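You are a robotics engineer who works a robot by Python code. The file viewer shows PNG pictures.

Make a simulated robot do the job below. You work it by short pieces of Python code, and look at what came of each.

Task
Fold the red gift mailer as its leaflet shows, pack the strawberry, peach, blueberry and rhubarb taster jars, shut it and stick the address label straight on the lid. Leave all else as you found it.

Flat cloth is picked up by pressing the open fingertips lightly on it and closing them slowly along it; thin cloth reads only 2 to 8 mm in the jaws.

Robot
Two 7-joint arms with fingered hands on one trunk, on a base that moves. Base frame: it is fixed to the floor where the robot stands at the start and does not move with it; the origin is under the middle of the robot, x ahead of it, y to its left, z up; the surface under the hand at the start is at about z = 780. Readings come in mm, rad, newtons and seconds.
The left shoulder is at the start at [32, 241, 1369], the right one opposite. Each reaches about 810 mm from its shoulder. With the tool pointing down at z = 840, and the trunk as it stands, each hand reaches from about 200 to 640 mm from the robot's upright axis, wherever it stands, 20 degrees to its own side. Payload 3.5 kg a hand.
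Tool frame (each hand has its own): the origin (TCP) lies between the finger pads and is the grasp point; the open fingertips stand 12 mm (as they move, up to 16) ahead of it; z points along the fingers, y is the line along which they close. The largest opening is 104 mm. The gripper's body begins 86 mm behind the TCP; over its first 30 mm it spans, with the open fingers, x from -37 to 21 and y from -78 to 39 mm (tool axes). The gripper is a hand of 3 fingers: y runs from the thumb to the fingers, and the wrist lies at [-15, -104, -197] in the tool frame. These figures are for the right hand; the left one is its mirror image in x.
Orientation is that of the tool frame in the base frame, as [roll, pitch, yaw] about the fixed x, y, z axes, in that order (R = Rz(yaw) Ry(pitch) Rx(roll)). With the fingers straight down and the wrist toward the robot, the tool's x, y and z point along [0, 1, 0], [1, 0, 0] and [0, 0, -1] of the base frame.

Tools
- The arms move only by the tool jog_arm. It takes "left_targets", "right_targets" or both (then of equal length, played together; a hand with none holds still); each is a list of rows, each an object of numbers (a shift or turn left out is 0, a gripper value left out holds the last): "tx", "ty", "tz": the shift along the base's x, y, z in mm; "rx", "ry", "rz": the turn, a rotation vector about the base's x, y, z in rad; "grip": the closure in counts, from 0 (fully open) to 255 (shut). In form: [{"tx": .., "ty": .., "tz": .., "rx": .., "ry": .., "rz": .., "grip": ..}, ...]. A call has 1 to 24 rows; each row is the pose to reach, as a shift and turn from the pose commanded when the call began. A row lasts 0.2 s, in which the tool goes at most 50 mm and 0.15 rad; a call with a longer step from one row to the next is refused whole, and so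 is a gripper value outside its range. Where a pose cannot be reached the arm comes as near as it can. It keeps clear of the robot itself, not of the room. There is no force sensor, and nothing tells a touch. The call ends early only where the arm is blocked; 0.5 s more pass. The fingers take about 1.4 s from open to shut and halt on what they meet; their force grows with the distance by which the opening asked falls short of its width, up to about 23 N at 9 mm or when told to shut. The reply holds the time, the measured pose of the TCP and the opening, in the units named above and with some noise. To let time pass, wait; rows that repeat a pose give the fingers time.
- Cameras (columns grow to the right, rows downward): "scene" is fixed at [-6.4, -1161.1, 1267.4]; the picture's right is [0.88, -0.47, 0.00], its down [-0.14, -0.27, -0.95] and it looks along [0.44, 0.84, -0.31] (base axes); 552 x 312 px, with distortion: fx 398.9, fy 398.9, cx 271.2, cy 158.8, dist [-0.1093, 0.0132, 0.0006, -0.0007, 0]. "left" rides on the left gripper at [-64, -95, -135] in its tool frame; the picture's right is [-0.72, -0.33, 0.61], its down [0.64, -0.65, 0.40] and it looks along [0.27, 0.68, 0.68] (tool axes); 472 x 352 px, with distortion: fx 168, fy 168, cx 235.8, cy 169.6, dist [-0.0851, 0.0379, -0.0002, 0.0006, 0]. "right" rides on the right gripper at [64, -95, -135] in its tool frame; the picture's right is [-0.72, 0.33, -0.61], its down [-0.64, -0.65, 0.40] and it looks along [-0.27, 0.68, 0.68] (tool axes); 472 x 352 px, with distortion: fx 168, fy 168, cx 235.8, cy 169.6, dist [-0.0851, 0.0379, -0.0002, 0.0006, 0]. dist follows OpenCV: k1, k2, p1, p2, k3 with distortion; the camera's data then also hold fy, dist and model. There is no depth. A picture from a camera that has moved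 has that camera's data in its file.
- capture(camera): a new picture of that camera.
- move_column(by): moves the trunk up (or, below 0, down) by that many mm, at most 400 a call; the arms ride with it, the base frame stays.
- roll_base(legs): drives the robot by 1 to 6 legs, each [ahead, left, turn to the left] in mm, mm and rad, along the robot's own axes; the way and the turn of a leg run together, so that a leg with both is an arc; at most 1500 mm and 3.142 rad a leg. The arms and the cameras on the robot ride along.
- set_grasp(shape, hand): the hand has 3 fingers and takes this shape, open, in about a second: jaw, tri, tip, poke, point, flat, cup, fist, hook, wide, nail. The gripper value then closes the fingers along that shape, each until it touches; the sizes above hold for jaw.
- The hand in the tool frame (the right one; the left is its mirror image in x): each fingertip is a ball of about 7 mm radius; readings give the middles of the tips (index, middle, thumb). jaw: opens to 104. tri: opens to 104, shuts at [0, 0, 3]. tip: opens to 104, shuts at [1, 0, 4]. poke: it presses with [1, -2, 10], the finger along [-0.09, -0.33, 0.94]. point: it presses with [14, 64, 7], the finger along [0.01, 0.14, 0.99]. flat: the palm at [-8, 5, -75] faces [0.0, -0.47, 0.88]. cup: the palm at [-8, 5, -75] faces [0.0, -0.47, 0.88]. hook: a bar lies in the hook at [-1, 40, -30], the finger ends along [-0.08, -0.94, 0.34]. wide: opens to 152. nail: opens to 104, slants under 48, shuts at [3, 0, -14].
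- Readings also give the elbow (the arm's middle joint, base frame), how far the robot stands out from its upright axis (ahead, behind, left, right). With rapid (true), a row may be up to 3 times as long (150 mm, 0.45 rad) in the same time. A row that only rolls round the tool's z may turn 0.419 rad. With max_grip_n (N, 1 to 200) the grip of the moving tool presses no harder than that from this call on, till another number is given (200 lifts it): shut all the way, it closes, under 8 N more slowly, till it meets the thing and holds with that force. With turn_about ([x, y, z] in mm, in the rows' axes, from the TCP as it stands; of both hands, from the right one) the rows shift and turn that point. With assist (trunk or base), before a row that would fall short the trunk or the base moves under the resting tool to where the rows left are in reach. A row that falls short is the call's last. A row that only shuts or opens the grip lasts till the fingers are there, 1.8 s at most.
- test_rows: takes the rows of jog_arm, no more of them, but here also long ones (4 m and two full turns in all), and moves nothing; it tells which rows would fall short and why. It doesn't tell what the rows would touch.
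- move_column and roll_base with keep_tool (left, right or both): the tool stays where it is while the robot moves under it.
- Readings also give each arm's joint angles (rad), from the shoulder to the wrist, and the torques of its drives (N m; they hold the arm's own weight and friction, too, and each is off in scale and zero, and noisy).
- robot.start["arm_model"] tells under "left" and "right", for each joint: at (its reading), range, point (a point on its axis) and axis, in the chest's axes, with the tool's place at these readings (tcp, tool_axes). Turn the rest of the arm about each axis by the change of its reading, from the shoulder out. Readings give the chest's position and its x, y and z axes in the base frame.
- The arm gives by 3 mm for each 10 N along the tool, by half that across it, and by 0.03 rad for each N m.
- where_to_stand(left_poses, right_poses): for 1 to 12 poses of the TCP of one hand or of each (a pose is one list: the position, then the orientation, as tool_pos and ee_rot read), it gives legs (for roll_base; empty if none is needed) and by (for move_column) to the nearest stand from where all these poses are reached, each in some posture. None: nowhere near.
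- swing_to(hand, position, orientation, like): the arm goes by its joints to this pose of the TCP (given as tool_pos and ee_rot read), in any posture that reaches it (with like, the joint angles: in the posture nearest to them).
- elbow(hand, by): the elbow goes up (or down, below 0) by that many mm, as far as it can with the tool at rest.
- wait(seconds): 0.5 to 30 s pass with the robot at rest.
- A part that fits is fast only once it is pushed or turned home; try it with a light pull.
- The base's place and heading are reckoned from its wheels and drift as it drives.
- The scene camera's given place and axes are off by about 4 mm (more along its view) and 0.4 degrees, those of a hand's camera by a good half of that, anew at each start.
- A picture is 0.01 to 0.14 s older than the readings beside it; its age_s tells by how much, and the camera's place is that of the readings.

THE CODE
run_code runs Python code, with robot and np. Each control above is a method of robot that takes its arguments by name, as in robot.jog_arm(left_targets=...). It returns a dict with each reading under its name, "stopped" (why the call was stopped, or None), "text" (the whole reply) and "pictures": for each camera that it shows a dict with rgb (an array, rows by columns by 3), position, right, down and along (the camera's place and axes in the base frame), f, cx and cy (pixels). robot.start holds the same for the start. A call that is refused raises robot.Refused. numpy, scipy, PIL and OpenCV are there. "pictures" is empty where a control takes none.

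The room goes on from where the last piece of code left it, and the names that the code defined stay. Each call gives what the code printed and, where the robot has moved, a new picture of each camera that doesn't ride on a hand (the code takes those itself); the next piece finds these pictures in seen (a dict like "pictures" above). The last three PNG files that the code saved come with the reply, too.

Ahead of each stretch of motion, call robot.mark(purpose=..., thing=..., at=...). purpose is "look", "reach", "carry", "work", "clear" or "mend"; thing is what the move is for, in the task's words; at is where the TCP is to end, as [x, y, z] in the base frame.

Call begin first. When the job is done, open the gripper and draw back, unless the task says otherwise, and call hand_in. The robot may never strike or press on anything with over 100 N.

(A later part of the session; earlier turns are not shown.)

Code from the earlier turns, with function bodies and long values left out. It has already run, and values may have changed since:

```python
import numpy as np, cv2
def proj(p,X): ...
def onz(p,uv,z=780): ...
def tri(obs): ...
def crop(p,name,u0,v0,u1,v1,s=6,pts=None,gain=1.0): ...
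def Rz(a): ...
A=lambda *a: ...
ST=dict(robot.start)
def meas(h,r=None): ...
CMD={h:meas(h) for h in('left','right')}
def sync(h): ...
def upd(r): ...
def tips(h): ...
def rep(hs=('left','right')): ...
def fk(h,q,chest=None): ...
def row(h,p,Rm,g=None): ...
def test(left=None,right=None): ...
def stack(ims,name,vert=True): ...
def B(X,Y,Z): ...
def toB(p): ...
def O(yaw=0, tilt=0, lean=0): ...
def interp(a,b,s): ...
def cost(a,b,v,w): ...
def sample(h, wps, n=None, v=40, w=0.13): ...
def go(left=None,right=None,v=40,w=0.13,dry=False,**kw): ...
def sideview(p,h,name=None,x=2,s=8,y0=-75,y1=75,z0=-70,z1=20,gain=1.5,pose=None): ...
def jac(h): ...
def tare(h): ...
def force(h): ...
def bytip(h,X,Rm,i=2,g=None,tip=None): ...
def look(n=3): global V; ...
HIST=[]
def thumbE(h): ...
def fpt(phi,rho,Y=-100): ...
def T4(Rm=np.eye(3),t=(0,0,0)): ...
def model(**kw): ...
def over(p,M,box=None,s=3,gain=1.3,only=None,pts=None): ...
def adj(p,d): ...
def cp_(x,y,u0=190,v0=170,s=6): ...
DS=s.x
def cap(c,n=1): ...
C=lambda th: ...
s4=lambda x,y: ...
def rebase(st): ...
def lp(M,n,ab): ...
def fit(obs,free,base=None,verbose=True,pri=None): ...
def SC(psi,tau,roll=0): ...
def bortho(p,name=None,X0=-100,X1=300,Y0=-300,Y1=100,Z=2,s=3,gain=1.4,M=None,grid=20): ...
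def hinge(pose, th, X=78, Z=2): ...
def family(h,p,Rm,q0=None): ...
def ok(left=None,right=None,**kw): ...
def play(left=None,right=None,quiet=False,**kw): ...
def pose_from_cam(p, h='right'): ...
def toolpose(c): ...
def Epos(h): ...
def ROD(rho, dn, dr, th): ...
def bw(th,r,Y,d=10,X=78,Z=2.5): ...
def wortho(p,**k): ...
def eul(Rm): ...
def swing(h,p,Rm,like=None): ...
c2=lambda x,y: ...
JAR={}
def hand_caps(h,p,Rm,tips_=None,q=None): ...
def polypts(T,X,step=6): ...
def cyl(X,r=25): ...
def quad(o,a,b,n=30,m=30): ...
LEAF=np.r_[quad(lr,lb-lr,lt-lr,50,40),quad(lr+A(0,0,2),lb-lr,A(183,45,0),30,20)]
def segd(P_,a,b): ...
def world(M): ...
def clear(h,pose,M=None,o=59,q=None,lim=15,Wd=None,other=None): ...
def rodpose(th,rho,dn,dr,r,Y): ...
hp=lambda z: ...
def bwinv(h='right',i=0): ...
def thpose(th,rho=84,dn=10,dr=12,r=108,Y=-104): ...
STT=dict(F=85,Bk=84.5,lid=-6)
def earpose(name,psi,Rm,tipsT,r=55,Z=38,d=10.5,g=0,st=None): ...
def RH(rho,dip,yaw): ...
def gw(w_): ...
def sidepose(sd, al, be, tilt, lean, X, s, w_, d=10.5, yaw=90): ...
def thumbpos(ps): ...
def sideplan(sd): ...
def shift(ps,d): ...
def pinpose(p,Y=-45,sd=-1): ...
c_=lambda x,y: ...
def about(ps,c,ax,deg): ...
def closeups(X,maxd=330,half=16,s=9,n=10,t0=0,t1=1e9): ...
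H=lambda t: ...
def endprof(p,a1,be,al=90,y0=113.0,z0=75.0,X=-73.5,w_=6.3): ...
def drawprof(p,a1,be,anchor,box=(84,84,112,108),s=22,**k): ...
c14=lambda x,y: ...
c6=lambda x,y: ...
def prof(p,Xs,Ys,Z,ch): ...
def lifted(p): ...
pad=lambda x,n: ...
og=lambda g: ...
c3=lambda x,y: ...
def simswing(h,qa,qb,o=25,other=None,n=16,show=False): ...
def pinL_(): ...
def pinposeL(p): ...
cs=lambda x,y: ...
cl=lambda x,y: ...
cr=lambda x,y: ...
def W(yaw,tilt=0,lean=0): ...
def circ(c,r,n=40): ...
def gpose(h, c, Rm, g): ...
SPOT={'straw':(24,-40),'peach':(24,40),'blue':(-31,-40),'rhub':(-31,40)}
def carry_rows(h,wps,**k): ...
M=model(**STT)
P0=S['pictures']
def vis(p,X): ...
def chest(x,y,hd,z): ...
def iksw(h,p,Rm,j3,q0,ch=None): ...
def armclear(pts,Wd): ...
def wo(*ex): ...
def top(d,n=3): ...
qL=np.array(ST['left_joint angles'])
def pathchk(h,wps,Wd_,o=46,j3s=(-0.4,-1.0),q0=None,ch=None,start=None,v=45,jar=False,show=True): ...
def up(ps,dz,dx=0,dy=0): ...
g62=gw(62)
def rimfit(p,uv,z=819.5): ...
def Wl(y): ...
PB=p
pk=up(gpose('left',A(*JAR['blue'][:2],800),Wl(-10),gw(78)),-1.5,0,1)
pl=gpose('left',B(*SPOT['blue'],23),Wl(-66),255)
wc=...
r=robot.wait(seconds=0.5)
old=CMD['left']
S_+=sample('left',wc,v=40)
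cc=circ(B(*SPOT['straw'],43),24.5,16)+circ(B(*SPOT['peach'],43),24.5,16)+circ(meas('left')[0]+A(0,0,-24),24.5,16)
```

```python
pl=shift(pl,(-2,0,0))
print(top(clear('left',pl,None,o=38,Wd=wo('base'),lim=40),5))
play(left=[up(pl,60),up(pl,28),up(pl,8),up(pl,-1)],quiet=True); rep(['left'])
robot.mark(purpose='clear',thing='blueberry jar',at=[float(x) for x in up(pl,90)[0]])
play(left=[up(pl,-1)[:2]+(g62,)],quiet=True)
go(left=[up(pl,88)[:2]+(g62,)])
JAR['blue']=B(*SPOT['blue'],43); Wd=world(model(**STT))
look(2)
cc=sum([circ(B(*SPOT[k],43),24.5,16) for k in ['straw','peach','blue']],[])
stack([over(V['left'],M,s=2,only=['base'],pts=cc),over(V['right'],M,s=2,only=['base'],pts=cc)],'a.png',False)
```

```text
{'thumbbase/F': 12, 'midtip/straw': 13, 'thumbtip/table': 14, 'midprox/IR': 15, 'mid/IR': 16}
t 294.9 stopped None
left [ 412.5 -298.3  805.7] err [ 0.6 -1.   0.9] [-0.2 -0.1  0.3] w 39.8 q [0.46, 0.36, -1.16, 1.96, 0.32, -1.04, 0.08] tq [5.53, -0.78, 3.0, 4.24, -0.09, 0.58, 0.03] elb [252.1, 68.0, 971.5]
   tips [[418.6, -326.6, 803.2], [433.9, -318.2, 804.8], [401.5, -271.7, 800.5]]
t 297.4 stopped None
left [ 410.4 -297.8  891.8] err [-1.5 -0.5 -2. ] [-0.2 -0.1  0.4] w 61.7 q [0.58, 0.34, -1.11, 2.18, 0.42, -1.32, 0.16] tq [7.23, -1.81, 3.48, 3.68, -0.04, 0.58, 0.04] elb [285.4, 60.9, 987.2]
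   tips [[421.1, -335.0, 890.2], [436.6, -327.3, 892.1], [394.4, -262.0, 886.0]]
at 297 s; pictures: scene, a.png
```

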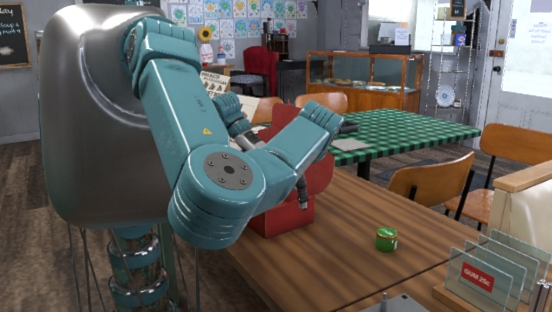

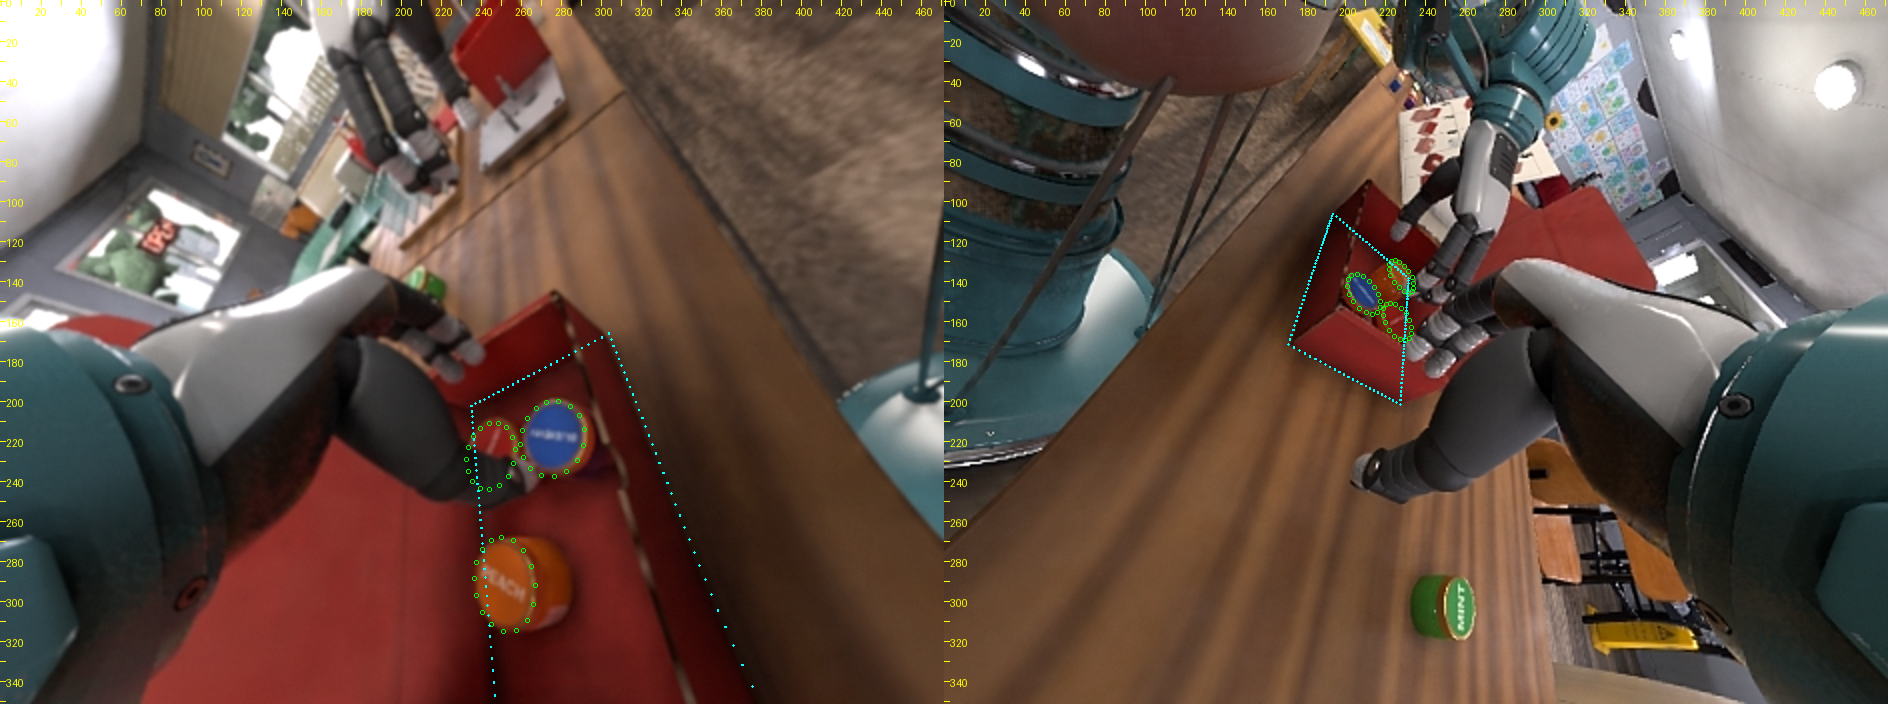

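```python
S0=adj(P0['scene'],DS)
ims=[crop(S0,None,235,115,295,160,14,gain=1.3)]
def around(p,X,r=30,s=10):
    u,v=proj(p,X).round().astype(int); return crop(p,None,u-r,v-int(r*.75),u+r,v+int(r*.75),s,gain=1.5)
ims.append(around(HIST[20][1]['right'],A(760,380,830),30,14))
stack(ims,'a.png',False)
ims=[around(HIST[18][1]['right'],A(760,380,830),30,14),around(HIST[83][1]['left'],A(760,330,830),30,14)]
stack(ims,'b.png',False)
print(len(HIST),[round(t) for t,_ in HIST[86:]])
ims=[crop(PB,None,80,290,190,352,8,gain=1.5),crop(HIST[90][1]['left'],None,170,120,260,185,8,gain=1.5)]
stack(ims,'c.png',False)
```

```text
98 [264, 265, 267, 270, 274, 279, 282, 286, 289, 290, 294, 297]
at 297 s; pictures: a.png, b.png, c.png
```

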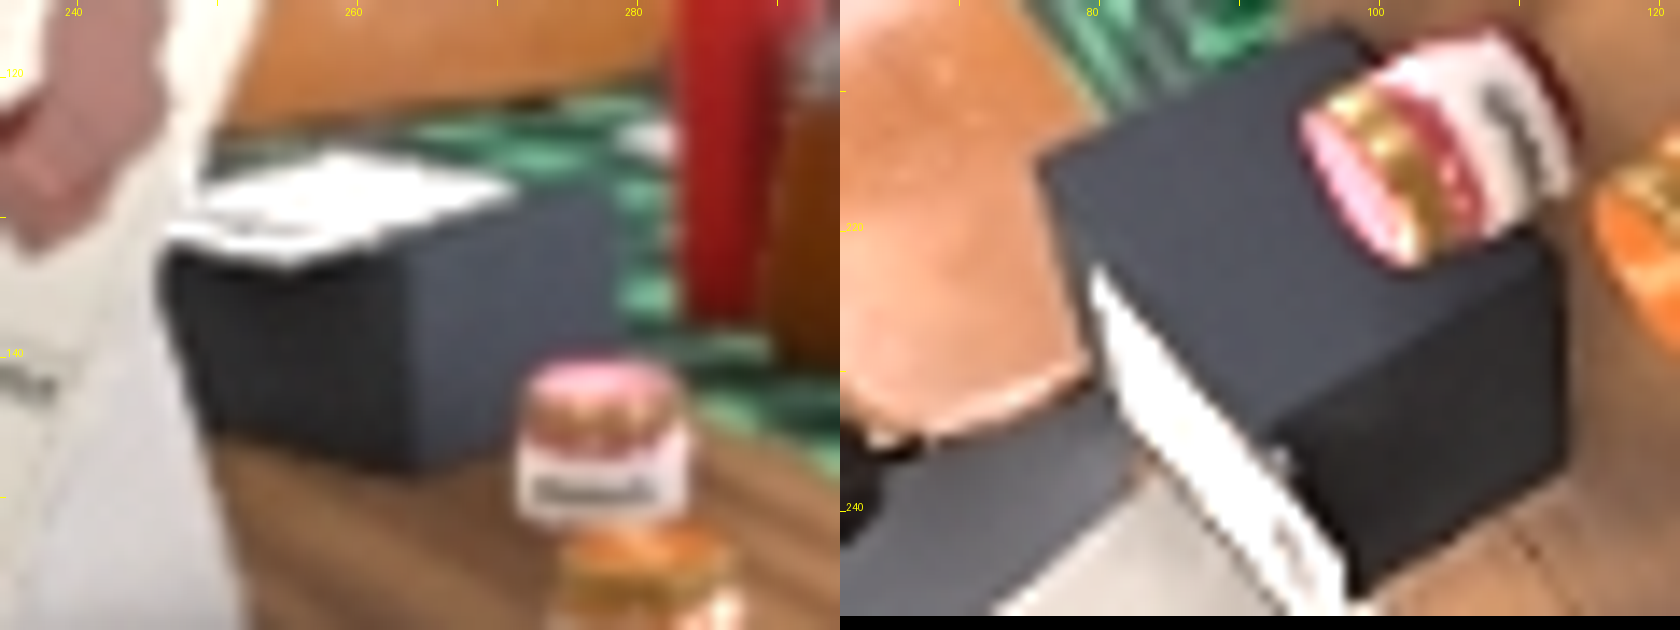

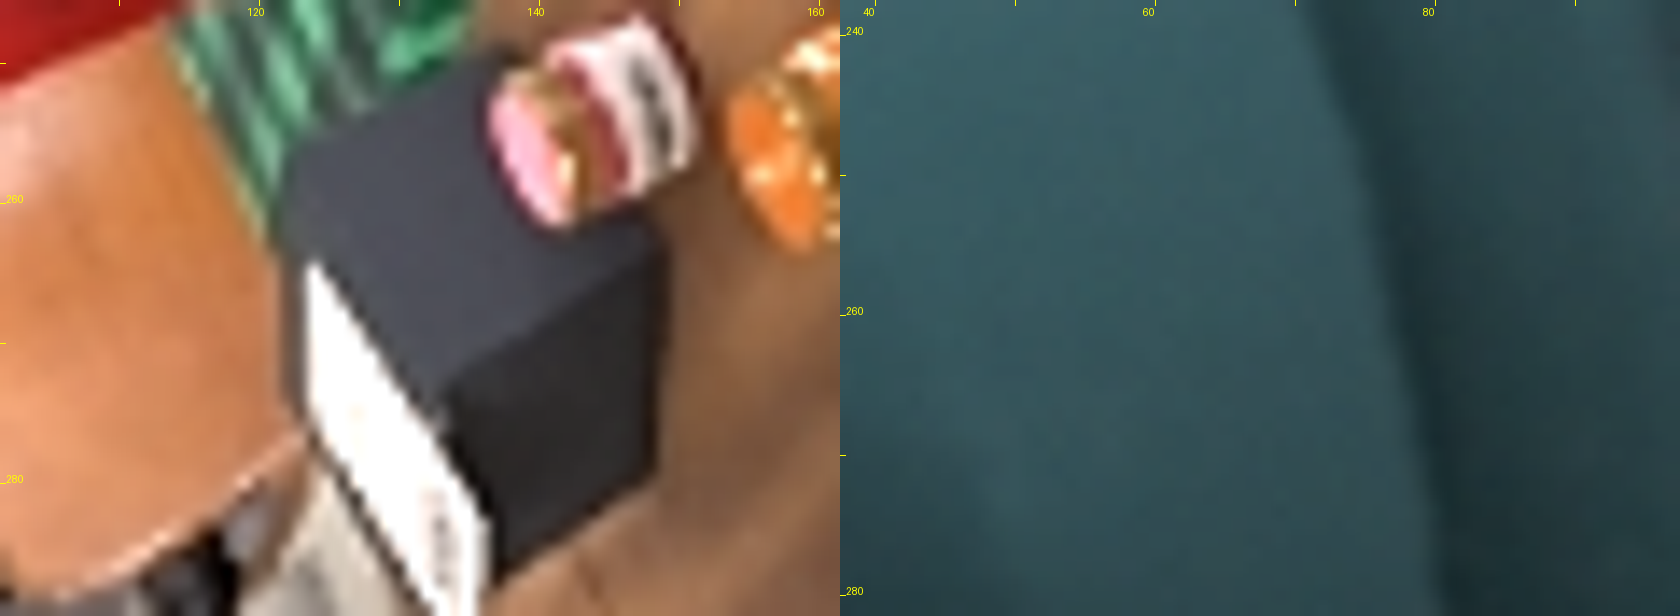

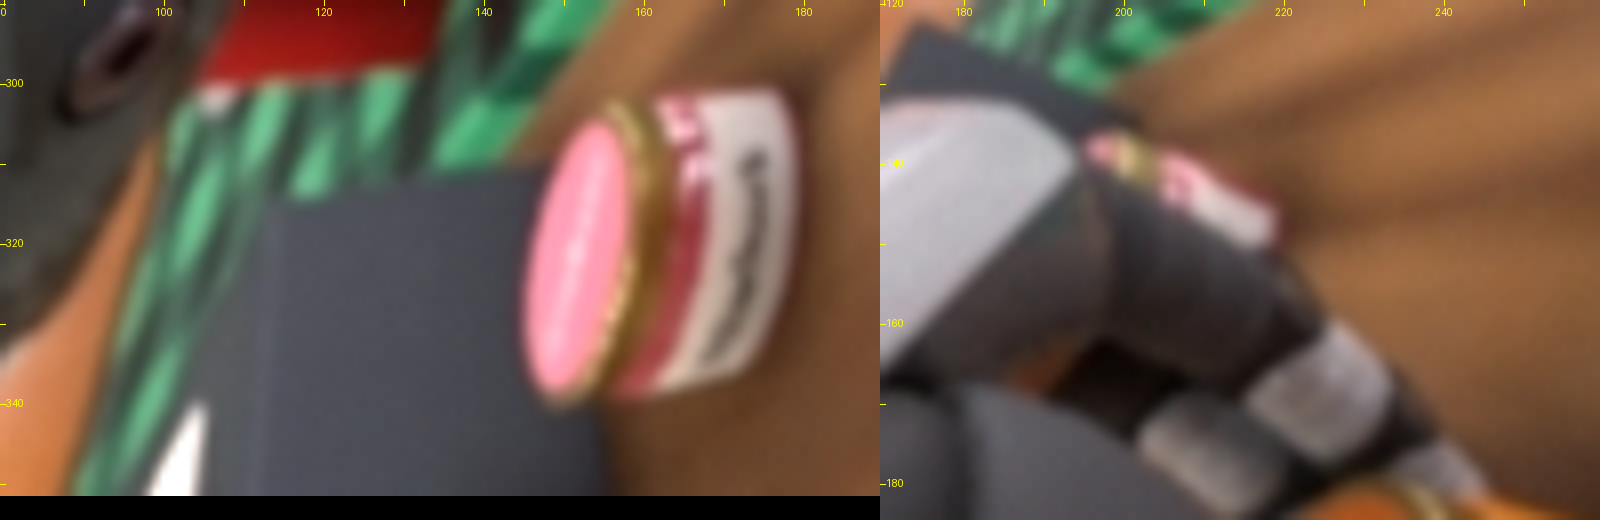

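```python
p20=HIST[20][1]['right']; p18=HIST[18][1]['right']; p90=HIST[90][1]['left']; p89=HIST[89][1]['left']
print('top far-right',tri([(S0,(278,127.7)),(p20,(75.5,215.1)),(p18,(121.9,256.6)),(PB,(113,314.9)),(p90,(174,122))]))
print('top near-right',tri([(S0,(263.5,131.3)),(p20,(91.9,233.5)),(p18,(132.9,273.4))]))
print('bot near-right',onz(S0,(264,148.5),779),onz(p20,(113.1,221.4),779),onz(p18,(149.4,262.6),779))
print('bot near-left',onz(p20,(113.4,236.7),779),onz(p18,(148.3,279.2),779))
print('bot far-right',onz(p20,(97.6,205.3),779),onz(p18,(137.6,248.7),779))
print('lab far-right',tri([(S0,(271.5,128)),(p20,(79.9,222.2)),(p18,(123.9,264.1)),(PB,(104.9,339.8))]))
print('lab far-left',tri([(S0,(258.5,125.3)),(p20,(81.6,232.4)),(p18,(123.6,275.5))]))
print('lab near-right',tri([(S0,(255,133.3)),(p20,(97.4,243.5)),(p18,(136.5,283))]))
print('rhub',tri([(S0,(277.3,142)),(p20,(98.2,216.9)),(p18,(138.9,257)),(PB,(151.3,321.2)),(p89,(222.5,156))]))
```

```text
top far-right (array([824.3, 370.7, 851.5]), [array([0.6, 0.7]), array([ 0.1, -0.3]), array([-0.4,  0.5]), array([-1.9,  2. ]), array([0.2, 0. ])])
top near-right (array([727.7, 328.9, 853. ]), [array([-0.1,  1.3]), array([-0.6,  0.4]), array([-0.9,  0.3])])
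bot near-right [733.5 336.8 779. ] [727.9 322.8 779. ] [728.  319.5 779. ]
bot near-left [681.5 447.3 779. ] [682.1 431.  779. ]
bot far-right [823.  373.2 779. ] [825.1 370.9 779. ]
lab far-right (array([793. , 378.4, 852.7]), [array([0.1, 0.6]), array([-0.1,  0.1]), array([-0.2, -0.1]), array([-1.5,  1.2])])
lab far-left (array([764.9, 455.9, 854.1]), [array([-0.1,  0.2]), array([0.2, 0.2]), array([-0.3, -0.2])])
lab near-right (array([685.3, 323.4, 855.1]), [array([-0. ,  0.2]), array([0.2, 0.2]), array([-0.4, -0.1])])
rhub (array([759.8, 258.8, 822.8]), [array([0.5, 0.2]), array([0.4, 0. ]), array([ 0.4, -0.2]), array([-0.9, -0.2]), array([-1.2,  0.4])])
at 297 s; pictures: none, as the robot has not moved
```

```python
JAR['rhub']=A(760,259,819.5)
def boxpts(o,ex,ey,w,h,z0,z1,st=8):
    P_=[o+a*ex+b*ey+A(0,0,z) for a in np.arange(0,w+1,st) for b in np.arange(0,h+1,st) for z in ([z1] if 0<a<w-st and 0<b<h-st else np.arange(z1,z0-1,-st))]
    return np.array(P_)
e1=A(np.cos(np.radians(25)),np.sin(np.radians(25)),0); e2=A(-e1[1],e1[0],0)
EXTRA={'block':boxpts(A(728,326,0),e1,e2,106,120,779,853),'label':boxpts(A(685,323,0),e1,e2,120,84,853,854)}
def mkW(): 
    global Wd
    Wd=world(model(**STT)); Wd.update(EXTRA); return Wd
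mkW()
for tilt,lean in [(0,0),(-8,0),(0,6),(-6,6)]:
  print(tilt,lean,[(yaw,top(clear('left',gpose('left',A(760,259,800),W(yaw,tilt,lean),60),None,o=44,Wd=wo('rhub'),lim=70),9)) for yaw in []])
  for yaw in [-90,-65,-45,-20,0,25,60,90]:
    d=clear('left',gpose('left',A(760,259,800),W(yaw,tilt,lean),60),None,o=44,Wd=wo('rhub'),lim=90)
    print('  ',yaw,top({k:v for k,v in d.items() if 'table' not in k},3))
```

```text
0 0 []
   -90 {'thumbbase/block': 19, 'thumb/block': 24, 'thumbtip/block': 25}
   -65 {'thumbbase/block': 16, 'thumbtip/block': 21, 'thumb/block': 21}
   -45 {'thumbbase/block': 22, 'thumb/block': 27, 'thumbtip/block': 28}
   -20 {'thumbbase/block': 36, 'thumb/block': 42, 'thumbbase/label': 44}
   0 {'wrist/leaflet': 23, 'thumbbase/block': 49, 'thumbbase/label': 55}
   25 {'wrist/leaflet': 15, 'palm/block': 48, 'midprox/block': 52}
   60 {'midprox/block': 23, 'mid/block': 24, 'midtip/block': 27}
   90 {'midprox/block': 8, 'mid/block': 9, 'midtip/block': 13}
-8 0 []
   -90 {'thumbtip/block': 25, 'thumb/block': 27, 'thumbbase/block': 28}
   -65 {'thumbtip/block': 21, 'thumb/block': 24, 'thumbbase/block': 25}
   -45 {'thumbtip/block': 28, 'thumb/block': 29, 'thumbbase/block': 29}
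   -20 {'thumbbase/block': 39, 'thumb/block': 43, 'thumbtip/block': 45}
   0 {'thumbbase/block': 50, 'thumb/block': 56, 'thumbtip/block': 59}
   25 {'palm/block': 45, 'midprox/block': 52, 'wrist/leaflet': 52}
   60 {'midprox/block': 20, 'mid/block': 21, 'midtip/block': 26}
   90 {'midprox/block': 3, 'mid/block': 5, 'midtip/block': 12}
0 6 []
   -90 {'thumbbase/block': 17, 'thumb/block': 23, 'thumbtip/block': 24}
   -65 {'thumbbase/block': 17, 'thumbtip/block': 21, 'thumb/block': 21}
   -45 {'thumbbase/block': 26, 'thumbtip/block': 28, 'thumb/block': 28}
   -20 {'wrist/leaflet': 32, 'thumbbase/block': 42, 'thumb/block': 44}
   0 {'wrist/leaflet': 17, 'thumbbase/block': 55, 'thumb/block': 59}
   25 {'wrist/leaflet': 20, 'midtip/block': 56, 'mid/block': 56}
   60 {'midprox/block': 26, 'mid/block': 27, 'midtip/block': 28}
   90 {'midprox/block': 10, 'mid/block': 11, 'midtip/block': 14}
-6 6 []
   -90 {'thumbbase/block': 23, 'thumbtip/block': 25, 'thumb/block': 26}
   -65 {'thumbtip/block': 21, 'thumbbase/block': 23, 'thumb/block': 24}
   -45 {'thumbtip/block': 28, 'thumb/block': 30, 'thumbbase/block': 30}
   -20 {'thumbbase/block': 44, 'thumbtip/block': 45, 'thumb/block': 45}
   0 {'wrist/leaflet': 43, 'thumbbase/block': 55, 'thumb/block': 58}
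   25 {'wrist/leaflet': 47, 'palm/block': 55, 'midtip/block': 56}
   60 {'midprox/block': 24, 'mid/block': 25, 'midtip/block': 28}
   90 {'midprox/block': 6, 'mid/block': 8, 'midtip/block': 13}
at 297 s; pictures: none, as the robot has not moved
```

```python
stack([crop(V['right'],None,0,0,220,260,4,gain=1.4),crop(S0,None,10,120,200,312,5,gain=1.4)],'a.png',False)
import itertools
LF=LEAF[::2]
def elbows(S,Wp,phis):
    L1,L2=303.,280.; d=np.linalg.norm(Wp-S)
    if d>580: return None
    u=(Wp-S)/d; a=(L1**2-L2**2+d*d)/(2*d); r=np.sqrt(L1**2-a*a)
    dn=A(0,0,-1)-u*(-u[2]); dn/=np.linalg.norm(dn); lf=np.cross(dn,u); 
    if np.cross(u,lf)[2]<0: lf=-lf
    return [S+a*u+r*(np.cos(np.radians(f))*dn+np.sin(np.radians(f))*lf) for f in phis]
res=[]
for x,y,hd,z in itertools.product([75],[-50,50,120,200],[-35,-50,-65,-80],[1320,1360,1400,1440]):
    cp,cR=chest(x,y,hd,z); S=cp+cR@A(20,240.5,0)
    for yaw,tilt,lean in itertools.product([-70,-45,-20,0,25,50],[-8,0],[0,8]):
        ps=gpose('left',A(760,259,800),W(yaw,tilt,lean),60); Wp=ps[0]+ps[1]@A(15,-104,-197)
        d=np.linalg.norm(Wp-S)
        if d>570: continue
        pp=gpose('left',B(-31,40,23),W(-70,tilt,lean),60); d2=np.linalg.norm(pp[0]+pp[1]@A(15,-104,-197)-S)
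        if d2>565: continue
        c=[round(min(segd(LF,Wp,E)-48,segd(LF,E,S)-58)) for E in elbows(S,Wp,[30,60,90,120])]
        res.append((c,x,y,hd,z,yaw,tilt,lean,round(d),round(d2)))
for k in [1,2]:
    print('by',k)
    for r in sorted(res,key=lambda r:-r[0][k])[:8]: print(r)
for hd in [-35,-50,-65]:
    print(hd); 
    for r in sorted([r for r in res if r[3]==hd],key=lambda r:-r[0][2])[:3]: print(r)
```

```text
by 1
([20, 40, 66, 88], 75, 200, -65, 1360, -70, -8, 0, 563, 547)
([20, 38, 61, 82], 75, 200, -80, 1360, -70, -8, 0, 566, 499)
([23, 36, 55, 72], 75, 200, -80, 1400, -45, -8, 0, 567, 534)
([16, 33, 56, 77], 75, 200, -65, 1360, -70, 0, 0, 567, 533)
([13, 30, 50, 65], 75, 200, -80, 1400, 50, -8, 8, 562, 538)
([9, 25, 47, 66], 75, 120, -50, 1360, -70, -8, 8, 565, 537)
([10, 24, 42, 57], 75, 120, -80, 1400, 50, -8, 8, 564, 486)
([4, 22, 45, 65], 75, 120, -50, 1360, -45, -8, 0, 561, 535)
by 2
([20, 40, 66, 88], 75, 200, -65, 1360, -70, -8, 0, 563, 547)
([20, 38, 61, 82], 75, 200, -80, 1360, -70, -8, 0, 566, 499)
([-18, 14, 56, 93], 75, 200, -65, 1320, -70, -8, 0, 537, 515)
([16, 33, 56, 77], 75, 200, -65, 1360, -70, 0, 0, 567, 533)
([-5, 21, 55, 83], 75, 200, -65, 1360, -70, -8, 8, 542, 551)
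([23, 36, 55, 72], 75, 200, -80, 1400, -45, -8, 0, 567, 534)
([-8, 19, 53, 81], 75, 200, -65, 1360, -45, -8, 0, 539, 547)
([-5, 22, 51, 70], 75, 200, -65, 1360, 50, -8, 8, 547, 551)
-35
([-6, 13, 37, 58], 75, 120, -35, 1320, -70, -8, 8, 564, 553)
([-10, 10, 35, 58], 75, 120, -35, 1320, -45, -8, 0, 560, 552)
([-5, 9, 29, 47], 75, 50, -35, 1320, -45, -8, 0, 568, 498)
-50
([-2, 20, 49, 75], 75, 120, -50, 1320, -70, -8, 0, 560, 503)
([-13, 14, 49, 79], 75, 200, -50, 1320, -70, 0, 0, 553, 550)
([9, 25, 47, 66], 75, 120, -50, 1360, -70, -8, 8, 565, 537)
-65
([20, 40, 66, 88], 75, 200, -65, 1360, -70, -8, 0, 563, 547)
([-18, 14, 56, 93], 75, 200, -65, 1320, -70, -8, 0, 537, 515)
([16, 33, 56, 77], 75, 200, -65, 1360, -70, 0, 0, 567, 533)
at 297 s; pictures: a.png
```

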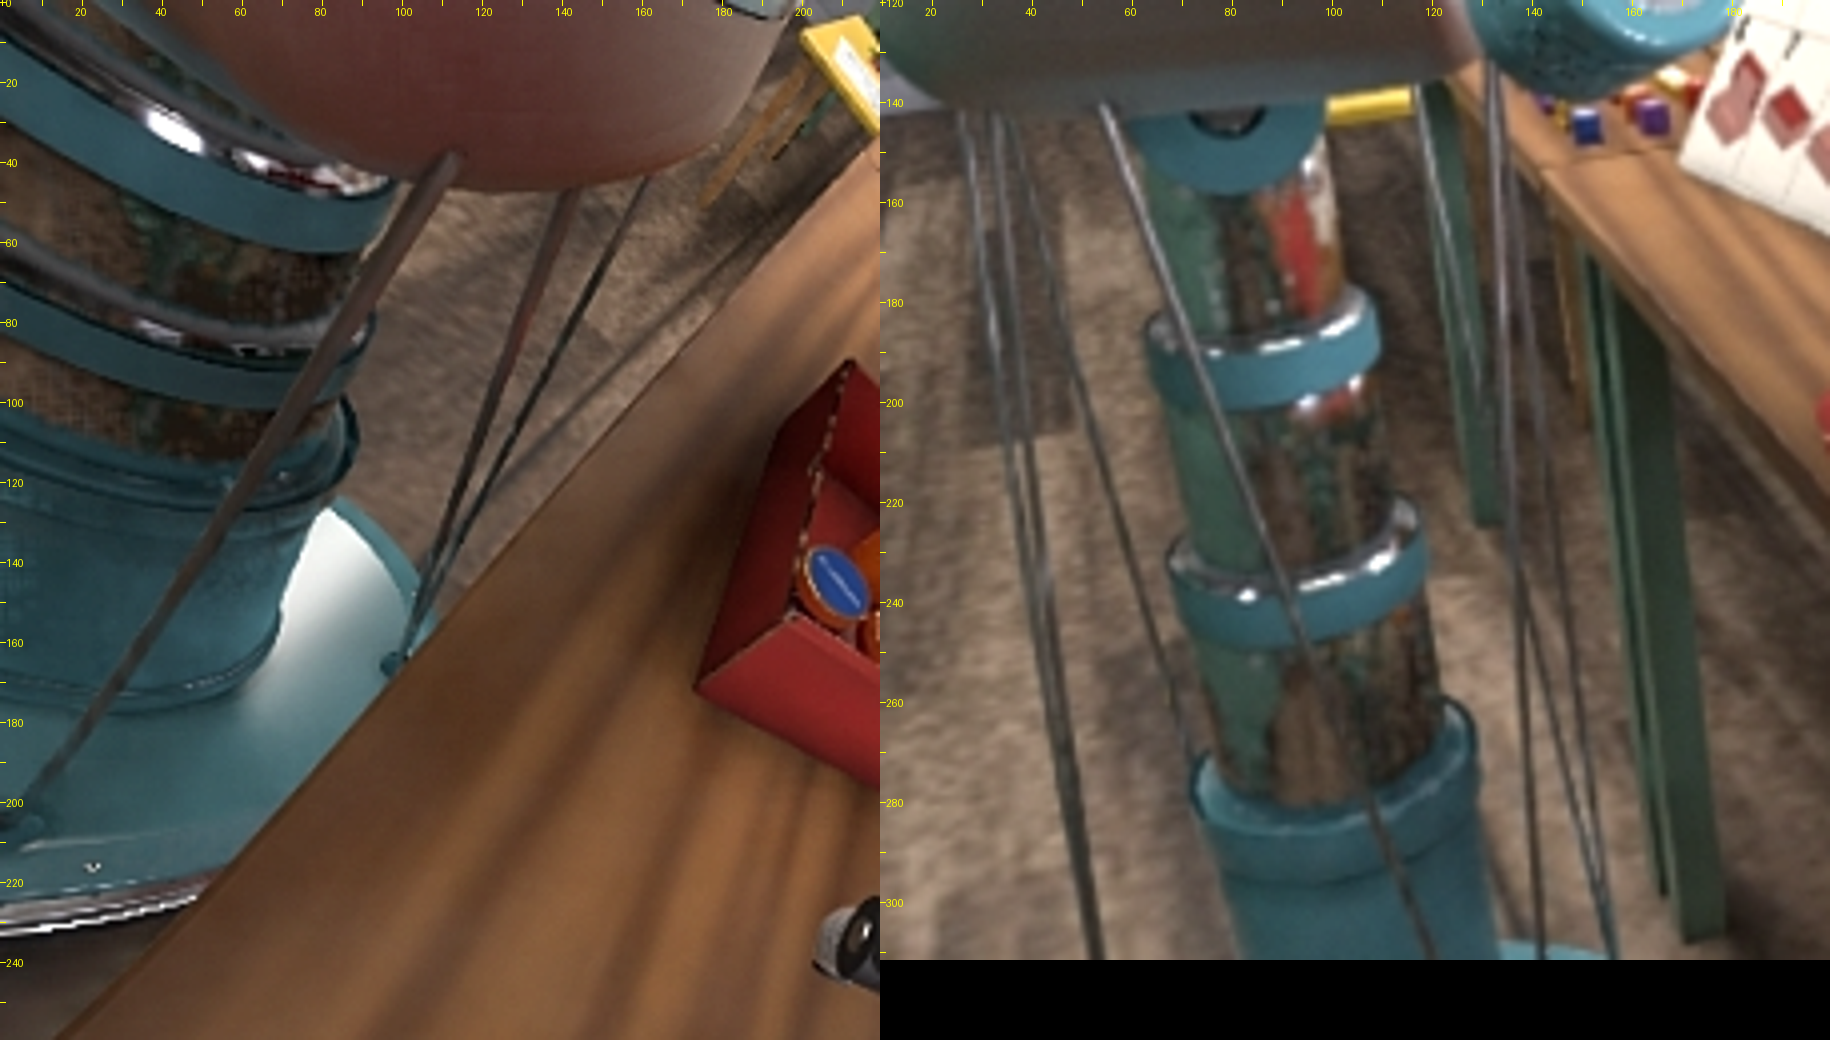

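```python
TP,LP=-8,0
for st in [(92,220,-65,1375),(92,220,-68,1385),(92,200,-62,1375)]:
  ch=chest(*st); S=ch[0]+ch[1]@A(20,240.5,0)
  for yaw in [-70,-60,-50]:
    ps=gpose('left',A(760,259,800),Wl(yaw),60); o=[]
    for j3 in [-0.4,-0.8,-1.3]:
        q,e,pts=iksw('left',ps[0],ps[1],j3,A(0.5,0.6,j3,0.7,1.2,-0.8,0.0),ch); o.append((round(e),top(armclear(pts,Wd),1),pts[3].round().tolist()))
    print(st,yaw,q.round(2).tolist(),round(np.linalg.norm(pts[5]-S)),o)
  pp=gpose('left',B(-31,40,23),Wl(-72),60); q,e,pts=iksw('left',pp[0],pp[1],-0.8,qL,ch)
  print(' place',q.round(2).tolist(),round(e),round(np.linalg.norm(pts[5]-S)),top(clear('left',pp,None,o=38,Wd=wo('base'),lim=40),5))
```

```text
(92, 220, -65, 1375) -70 [0.14, 1.14, -1.01, 0.76, 2.83, -0.46, -1.59] 560 [(0, {'fore/leaflet': 83}, [552.0, 396.0, 1205.0]), (0, {'fore/leaflet': 95}, [568.0, 386.0, 1222.0]), (3, {'fore/leaflet': 100}, [575.0, 377.0, 1228.0])]
(92, 220, -65, 1375) -60 [0.1, 1.17, -1.01, 0.88, 2.83, -0.3, -1.41] 549 [(0, {'fore/leaflet': 83}, [552.0, 407.0, 1211.0]), (0, {'fore/leaflet': 94}, [570.0, 395.0, 1230.0]), (4, {'fore/leaflet': 98}, [577.0, 385.0, 1237.0])]
(92, 220, -65, 1375) -50 [0.11, 1.21, -1.08, 0.98, 2.83, -0.14, -1.21] 539 [(0, {'fore/leaflet': 80}, [552.0, 415.0, 1217.0]), (0, {'fore/leaflet': 91}, [571.0, 400.0, 1236.0]), (4, {'fore/leaflet': 95}, [581.0, 388.0, 1246.0])]
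 place [0.7, -0.01, -0.8, 0.6, 0.24, -0.69, 0.5] 0 571 {'mid/blue': -4, 'midprox/blue': 1, 'idx/blue': 2, 'midtip/blue': 2, 'idxtip/blue': 4}
(92, 220, -68, 1385) -70 [0.02, 1.09, -0.87, 0.67, 2.83, -0.51, -1.64] 567 [(0, {'fore/leaflet': 85}, [555.0, 380.0, 1211.0]), (0, {'fore/leaflet': 96}, [569.0, 370.0, 1226.0]), (5, {'fore/leaflet': 96}, [570.0, 363.0, 1225.0])]
(92, 220, -68, 1385) -60 [0.16, 1.19, -1.3, 0.83, 0.37, 0.34, 1.25] 554 [(0, {'fore/leaflet': 85}, [555.0, 393.0, 1219.0]), (0, {'fore/leaflet': 94}, [571.0, 380.0, 1235.0]), (0, {'fore/leaflet': 101}, [585.0, 360.0, 1248.0])]
(92, 220, -68, 1385) -50 [0.15, 1.22, -1.3, 0.93, 0.63, 0.2, 1.15] 545 [(0, {'fore/leaflet': 82}, [555.0, 400.0, 1225.0]), (0, {'fore/leaflet': 92}, [573.0, 385.0, 1242.0]), (0, {'fore/leaflet': 97}, [588.0, 364.0, 1256.0])]
 place [0.67, 0.04, -0.8, 0.62, 0.25, -0.68, 0.54] 0 570 {'mid/blue': -4, 'midprox/blue': 1, 'idx/blue': 2, 'midtip/blue': 2, 'idxtip/blue': 4}
(92, 200, -62, 1375) -70 [0.22, 1.12, -1.09, 0.72, 2.83, -0.5, -1.62] 563 [(0, {'fore/leaflet': 76}, [544.0, 387.0, 1199.0]), (0, {'fore/leaflet': 89}, [559.0, 379.0, 1216.0]), (2, {'fore/leaflet': 95}, [568.0, 370.0, 1224.0])]
(92, 200, -62, 1375) -60 [0.18, 1.16, -1.09, 0.84, 2.83, -0.33, -1.44] 553 [(0, {'fore/leaflet': 76}, [542.0, 400.0, 1205.0]), (0, {'fore/leaflet': 88}, [560.0, 390.0, 1224.0]), (3, {'fore/leaflet': 94}, [570.0, 380.0, 1234.0])]
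(92, 200, -62, 1375) -50 [0.19, 1.19, -1.14, 0.94, 2.83, -0.18, -1.24] 543 [(0, {'fore/leaflet': 73}, [542.0, 409.0, 1210.0]), (0, {'fore/leaflet': 85}, [561.0, 397.0, 1231.0]), (3, {'fore/leaflet': 92}, [573.0, 384.0, 1242.0])]
 place [0.66, -0.01, -0.8, 0.68, 0.22, -0.73, 0.49] 0 566 {'mid/blue': -4, 'midprox/blue': 1, 'idx/blue': 2, 'midtip/blue': 2, 'idxtip/blue': 4}
at 297 s; pictures: none, as the robot has not moved
```

```python
SPOT['rhub']=(-31,46)
TP,LP=2,0
for st in [(92,120,-50,1340),(92,160,-55,1345),(92,160,-60,1350),(92,190,-62,1345)]:
  ch=chest(*st); S=ch[0]+ch[1]@A(20,240.5,0)
  for yaw in [-55,-40,-25]:
    ps=gpose('left',A(760,259,800),Wl(yaw),60); o=[]
    for j3 in [-0.1,-0.6,-1.1]:
        q,e,pts=iksw('left',ps[0],ps[1],j3,A(0.5,0.9,j3,0.9,1.0,-0.5,0.0),ch); o.append((round(e),list(armclear(pts,Wd).values())[0],q[4:].round(1).tolist()))
    print(st,yaw,q[:4].round(2).tolist(),round(np.linalg.norm(pts[5]-S)),o,top({k:v for k,v in clear('left',ps,None,o=44,Wd=wo('rhub'),lim=70).items() if 'table' not in k},1))
  for yaw in [-60,-72]:
    pp=gpose('left',B(*SPOT['rhub'],23),Wl(yaw),60); q,e,pts=iksw('left',pp[0],pp[1],-0.8,qL,ch)
    print(' place',yaw,q.round(2).tolist(),round(e),round(np.linalg.norm(pts[5]-S)),top(clear('left',pp,None,o=37,Wd=wo('base'),lim=40),4))
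```

```text
(92, 120, -50, 1340) -55 [0.24, 1.21, -1.1, 0.94] 543 [(0, 23, [2.0, -0.6, -1.2]), (0, 49, [2.6, -0.4, -1.5]), (0, 63, [0.1, 0.4, 1.2])] {'thumbbase/block': 16}
(92, 120, -50, 1340) -40 [0.19, 1.26, -1.1, 1.12] 522 [(0, 16, [1.6, -0.3, -0.6]), (0, 42, [2.4, -0.1, -1.0]), (0, 54, [0.9, 0.1, 0.7])] {'thumbbase/block': 23}
(92, 120, -50, 1340) -25 [0.19, 1.27, -1.1, 1.25] 505 [(0, 6, [0.7, -0.3, 0.5]), (0, 32, [0.2, -0.2, 1.4]), (0, 42, [-0.4, -0.2, 2.2])] {'thumbbase/block': 32}
 place -60 [0.34, 0.06, -0.8, 1.3, -0.2, -0.92, 0.74] 0 496 {'thumbbase/PL': 7, 'thumbbase/IL': 7, 'midtip/peach': 7, 'mid/peach': 9}
 place -72 [0.36, 0.11, -0.8, 1.32, 0.01, -0.83, 0.47] 0 494 {'thumbbase/PL': 5, 'thumbbase/IL': 5, 'mid/blue': 6, 'thumbbase/FL': 8}
(92, 160, -55, 1345) -55 [0.16, 1.24, -1.1, 1.01] 535 [(0, 37, [2.0, -0.4, -1.2]), (0, 62, [2.8, -0.3, -1.6]), (0, 74, [0.4, 0.3, 1.0])] {'thumbbase/block': 16}
(92, 160, -55, 1345) -40 [0.13, 1.28, -1.1, 1.17] 515 [(0, 29, [1.4, -0.2, -0.3]), (0, 54, [0.8, 0.0, 0.7]), (0, 63, [1.6, 0.1, 0.0])] {'thumbbase/block': 23}
(92, 160, -55, 1345) -25 [0.13, 1.29, -1.1, 1.29] 499 [(0, 18, [0.5, -0.3, 0.8]), (0, 41, [-0.1, -0.3, 1.7]), (0, 49, [-0.4, -0.3, 2.2])] {'thumbbase/block': 32}
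 place -60 [0.42, 0.05, -0.8, 1.18, -0.19, -0.9, 0.83] 0 515 {'thumbbase/PL': 7, 'thumbbase/IL': 7, 'midtip/peach': 7, 'mid/peach': 9}
 place -72 [0.43, 0.1, -0.8, 1.19, 0.0, -0.8, 0.55] 0 512 {'thumbbase/PL': 5, 'thumbbase/IL': 5, 'mid/blue': 6, 'thumbbase/FL': 8}
(92, 160, -60, 1350) -55 [0.01, 1.28, -1.1, 1.01] 536 [(0, 51, [2.4, -0.4, -1.4]), (3, 62, [2.8, -0.3, -1.7]), (0, 80, [0.8, 0.4, 0.8])] {'thumbbase/block': 16}
(92, 160, -60, 1350) -40 [-0.02, 1.32, -1.1, 1.17] 516 [(0, 43, [1.8, -0.1, -0.6]), (0, 61, [1.4, 0.1, 0.2]), (0, 68, [1.6, 0.3, 0.1])] {'thumbbase/block': 23}
(92, 160, -60, 1350) -25 [-0.01, 1.33, -1.1, 1.28] 499 [(0, 31, [0.2, -0.2, 1.3]), (0, 48, [-0.4, -0.3, 2.3]), (0, 53, [2.5, 0.3, -0.5])] {'thumbbase/block': 32}
 place -60 [0.38, 0.14, -0.8, 1.25, -0.19, -0.92, 0.91] 0 504 {'thumbbase/PL': 7, 'thumbbase/IL': 7, 'midtip/peach': 7, 'mid/peach': 9}
 place -72 [0.39, 0.19, -0.8, 1.27, -0.01, -0.81, 0.65] 0 502 {'thumbbase/PL': 5, 'thumbbase/IL': 5, 'mid/blue': 6, 'thumbbase/FL': 8}
(92, 190, -62, 1345) -55 [0.0, 1.31, -1.1, 1.09] 526 [(0, 58, [2.4, -0.3, -1.3]), (3, 69, [2.8, -0.3, -1.6]), (0, 86, [0.9, 0.3, 0.7])] {'thumbbase/block': 16}
(92, 190, -62, 1345) -40 [-0.02, 1.34, -1.1, 1.23] 506 [(0, 49, [1.1, -0.1, 0.2]), (0, 67, [1.9, 0.2, -0.3]), (0, 72, [1.9, 0.3, -0.1])] {'thumbbase/block': 23}
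(92, 190, -62, 1345) -25 [0.0, 1.35, -1.1, 1.34] 491 [(0, 36, [0.1, -0.3, 1.4]), (0, 52, [-0.3, -0.3, 2.2]), (0, 57, [2.6, 0.4, -0.6])] {'thumbbase/block': 32}
 place -60 [0.45, 0.11, -0.8, 1.17, -0.17, -0.92, 0.93] 0 516 {'thumbbase/PL': 7, 'thumbbase/IL': 7, 'midtip/peach': 7, 'mid/peach': 9}
 place -72 [0.46, 0.17, -0.8, 1.19, 0.0, -0.81, 0.67] 0 513 {'thumbbase/PL': 5, 'thumbbase/IL': 5, 'mid/blue': 6, 'thumbbase/FL': 8}
at 297 s; pictures: none, as the robot has not moved
```

```python
SPOT['rhub']=(-31,51)
TP,LP=-6,0
st=(92,180,-60,1360)
ch=chest(*st); S=ch[0]+ch[1]@A(20,240.5,0)
for yaw in [-40,-25,-10,10,30]:
    ps=gpose('left',A(760,259,800),Wl(yaw),60); o=[]
    for j3 in [-0.1,-0.6,-1.1]:
        q,e,pts=iksw('left',ps[0],ps[1],j3,A(0.3,1.1,j3,1.0,0.3,-0.5,1.0),ch); o.append((round(e),list(armclear(pts,Wd).values())[0],q[4:].round(1).tolist()))
    print(yaw,q[:4].round(2).tolist(),round(np.linalg.norm(pts[5]-S)),o,top({k:v for k,v in clear('left',ps,None,o=44,Wd=wo('rhub'),lim=70).items() if 'table' not in k},1))
for yaw in [-60,-72,-82]:
    pp=gpose('left',B(*SPOT['rhub'],23),Wl(yaw),60); q,e,pts=iksw('left',pp[0],pp[1],-0.8,qL,ch)
    print(' place',yaw,q.round(2).tolist(),round(e),round(np.linalg.norm(pts[5]-S)),top(clear('left',pp,None,o=37,Wd=wo('base'),lim=40),4))
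def arcleg(x,y,hd):
    x0,y0,h0=ST['robot x, y, heading']; th=np.radians(hd)-h0
    D=Rz(-np.degrees(h0))[:2,:2]@A(x-x0,y-y0,0)[:2]
    Mx=np.eye(2) if abs(th)<1e-6 else np.array([[np.sin(th),-(1-np.cos(th))],[1-np.cos(th),np.sin(th)]])/th
    a,l=np.linalg.solve(Mx,D); return [float(a),float(l),float(th)]
def legpose(leg,s):
    x0,y0,h0=ST['robot x, y, heading']; th=leg[2]*s+1e-9
    Mx=np.array([[np.sin(th),-(1-np.cos(th))],[1-np.cos(th),np.sin(th)]])/th
    D=Rz(np.degrees(h0))[:2,:2]@Mx@np.array(leg[:2])*s; return x0+D[0],y0+D[1],np.degrees(h0+th)
def ridechk(leg,dz=0,Wd_=None):
    Wd_=Wd_ or Wd; x0,y0,h0=ST['robot x, y, heading']
    for s in np.linspace(0,1,9):
        x,y,hd=legpose(leg,s); Rr=Rz(hd-np.degrees(h0)); T=lambda P_:(P_-A(x0,y0,0))@Rr.T+A(x,y,dz); o=[]
        for h in ['left','right']:
            p_,R_=meas(h); pts=fk(h,np.array(ST[h+'_joint angles']))[2]
            d={**clear(h,(T(p_),Rr@R_),None,o=40,Wd=Wd_,lim=90),**armclear(T(pts),Wd_)}
            o.append((T(p_).round().tolist(),top(dict(sorted(d.items(),key=lambda x:x[1])),1)))
        print(round(x),round(y),round(hd),o)
leg=arcleg(*st[:3]); print(leg); ridechk(leg,120)
```

```text
-40 [0.12, 1.27, -1.1, 1.1] 524 [(0, 51, [1.3, -0.4, -0.2]), (0, 74, [1.6, -0.1, -0.1]), (0, 82, [0.2, 0.0, 1.5])] {'thumbbase/block': 29}
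-25 [0.12, 1.28, -1.1, 1.19] 512 [(0, 43, [0.8, -0.4, 0.6]), (0, 64, [0.6, -0.3, 1.2]), (0, 72, [0.2, -0.2, 1.8])] {'thumbbase/block': 36}
-10 [0.15, 1.27, -1.1, 1.25] 504 [(0, 34, [0.5, -0.6, 1.1]), (0, 55, [0.4, -0.5, 1.5]), (0, 62, [0.3, -0.4, 1.9])] {'thumbbase/block': 44}
10 [0.2, 1.24, -1.1, 1.27] 501 [(0, 23, [0.4, -0.8, 1.4]), (0, 46, [0.4, -0.7, 1.8]), (0, 53, [0.5, -0.6, 2.0])] {'wrist/leaflet': 44}
30 [0.28, 1.19, -1.1, 1.24] 506 [(0, 15, [0.3, -1.1, 1.7]), (0, 41, [0.5, -0.9, 2.0]), (0, 50, [0.6, -0.9, 2.1])] {'palm/block': 43}
 place -60 [0.52, 0.06, -0.8, 1.03, -0.01, -0.94, 0.81] 0 534 {'midtip/peach': 4, 'mid/peach': 6, 'thumbbase/PL': 11, 'thumbbase/IL': 11}
 place -72 [0.52, 0.1, -0.8, 1.04, 0.14, -0.86, 0.54] 0 533 {'mid/blue': 7, 'thumbbase/PL': 8, 'thumbbase/IL': 8, 'midprox/blue': 9}
 place -82 [0.54, 0.12, -0.8, 1.02, 0.29, -0.81, 0.29] 0 534 {'mid/blue': 2, 'midprox/blue': 5, 'midtip/blue': 7, 'thumbbase/PL': 8}
[-215.67647865209207, 403.1804382287845, -1.0441975511965977]
77 -256 0 [([410.0, -298.0, 1012.0], {'fore/tuck': 165}), ([400.0, -489.0, 1056.0], {'fore/tuck': 326})]
54 -204 -8 [([379.0, -289.0, 1012.0], {'fore/tuck': 176}), ([343.0, -477.0, 1056.0], {'fore/tuck': 355})]
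37 -150 -15 [([349.0, -276.0, 1012.0], {'fore/tuck': 187}), ([289.0, -458.0, 1056.0], {'fore/tuck': 388})]
28 -93 -23 [([320.0, -259.0, 1012.0], {'upper/leaflet': 185}), ([237.0, -432.0, 1056.0], {'fore/F': 420})]
26 -36 -30 [([295.0, -238.0, 1012.0], {'upper/leaflet': 163}), ([190.0, -399.0, 1056.0], {'fore/F': 438})]
32 21 -38 [([272.0, -215.0, 1012.0], {'upper/leaflet': 140}), ([147.0, -360.0, 1056.0], {'fore/F': 463})]
45 76 -45 [([252.0, -188.0, 1012.0], {'upper/leaflet': 116}), ([109.0, -317.0, 1056.0], {'fore/F': 489})]
65 130 -53 [([236.0, -159.0, 1012.0], {'upper/leaflet': 92}), ([78.0, -268.0, 1056.0], {'fore/F': 510})]
92 180 -60 [([224.0, -129.0, 1012.0], {'upper/leaflet': 69}), ([53.0, -216.0, 1056.0], {'fore/F': 526})]
at 297 s; pictures: none, as the robot has not moved
```

```python
robot.mark(purpose='reach',thing='rhubarb jar',at=[760.,259.,803.])
r=robot.move_column(by=120); upd(r); print(r['stopped'],ST['chest position'],ST['chest axes'])
r=robot.roll_base(legs=[leg]); upd(r); sync('left'); sync('right'); rep()
print(ST['robot x, y, heading'],ST['chest position'],ST['chest axes'])
look(3)
cc=sum([circ(B(*SPOT[k],43),24.5,16) for k in ['straw','peach','blue']],[])+circ(JAR['mint'],24.5,16)+circ(JAR['grape'],24.5,16)
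stack([over(V['left'],M,s=2,only=['base','SL','SR','F','lid','DL','DR','tuck'],pts=cc),over(V['right'],M,s=2,only=['base','SL','SR','F','lid','DL','DR','tuck'],pts=cc)],'a.png',False)
over(V['scene'],M,box=(150,60,420,270),s=6,only=['base','SL','SR','F','lid','DL','DR','tuck'],pts=cc).save('b.png')
```

```text
None [96.4, -257.3, 1360.7] [[0.9993, -0.0006, -0.0378], [0.0006, 1.0, 0.0001], [0.0378, -0.0001, 0.9993]]
t 302.6 stopped None
left [ 227.3 -126.9 1014.9] err [0. 0. 0.] [0. 0. 0.] w 61.7 q [0.53, 0.32, -1.06, 2.11, 0.47, -1.3, 0.09] tq [7.63, -1.26, 3.43, 3.58, -0.02, 0.63, -0.02] elb [456.3, 179.6, 1109.3]
   tips [[200.8, -155.2, 1013.3], [215.4, -164.5, 1015.2], [249.8, -94.9, 1009.1]]
right [  57.9 -214.3 1055.3] err [0. 0. 0.] [0. 0. 0.] w 64.4 q [-0.06, 1.1, -0.13, 2.26, -1.62, 1.03, 2.27] tq [5.09, 6.65, 4.46, 2.43, 0.62, -0.43, 0.08] elb [-318.6, -125.0, 1218.2]
   tips [[91.8, -195.7, 1055.9], [97.6, -210.1, 1058.0], [21.3, -228.6, 1047.0]]
[94.0, 175.0, -1.03] [99.1, 164.2, 1359.7] [[0.5138, -0.8571, -0.038], [0.8577, 0.5141, 0.0005], [0.0191, -0.0328, 0.9993]]
at 303 s; pictures: scene, a.png, b.png
```

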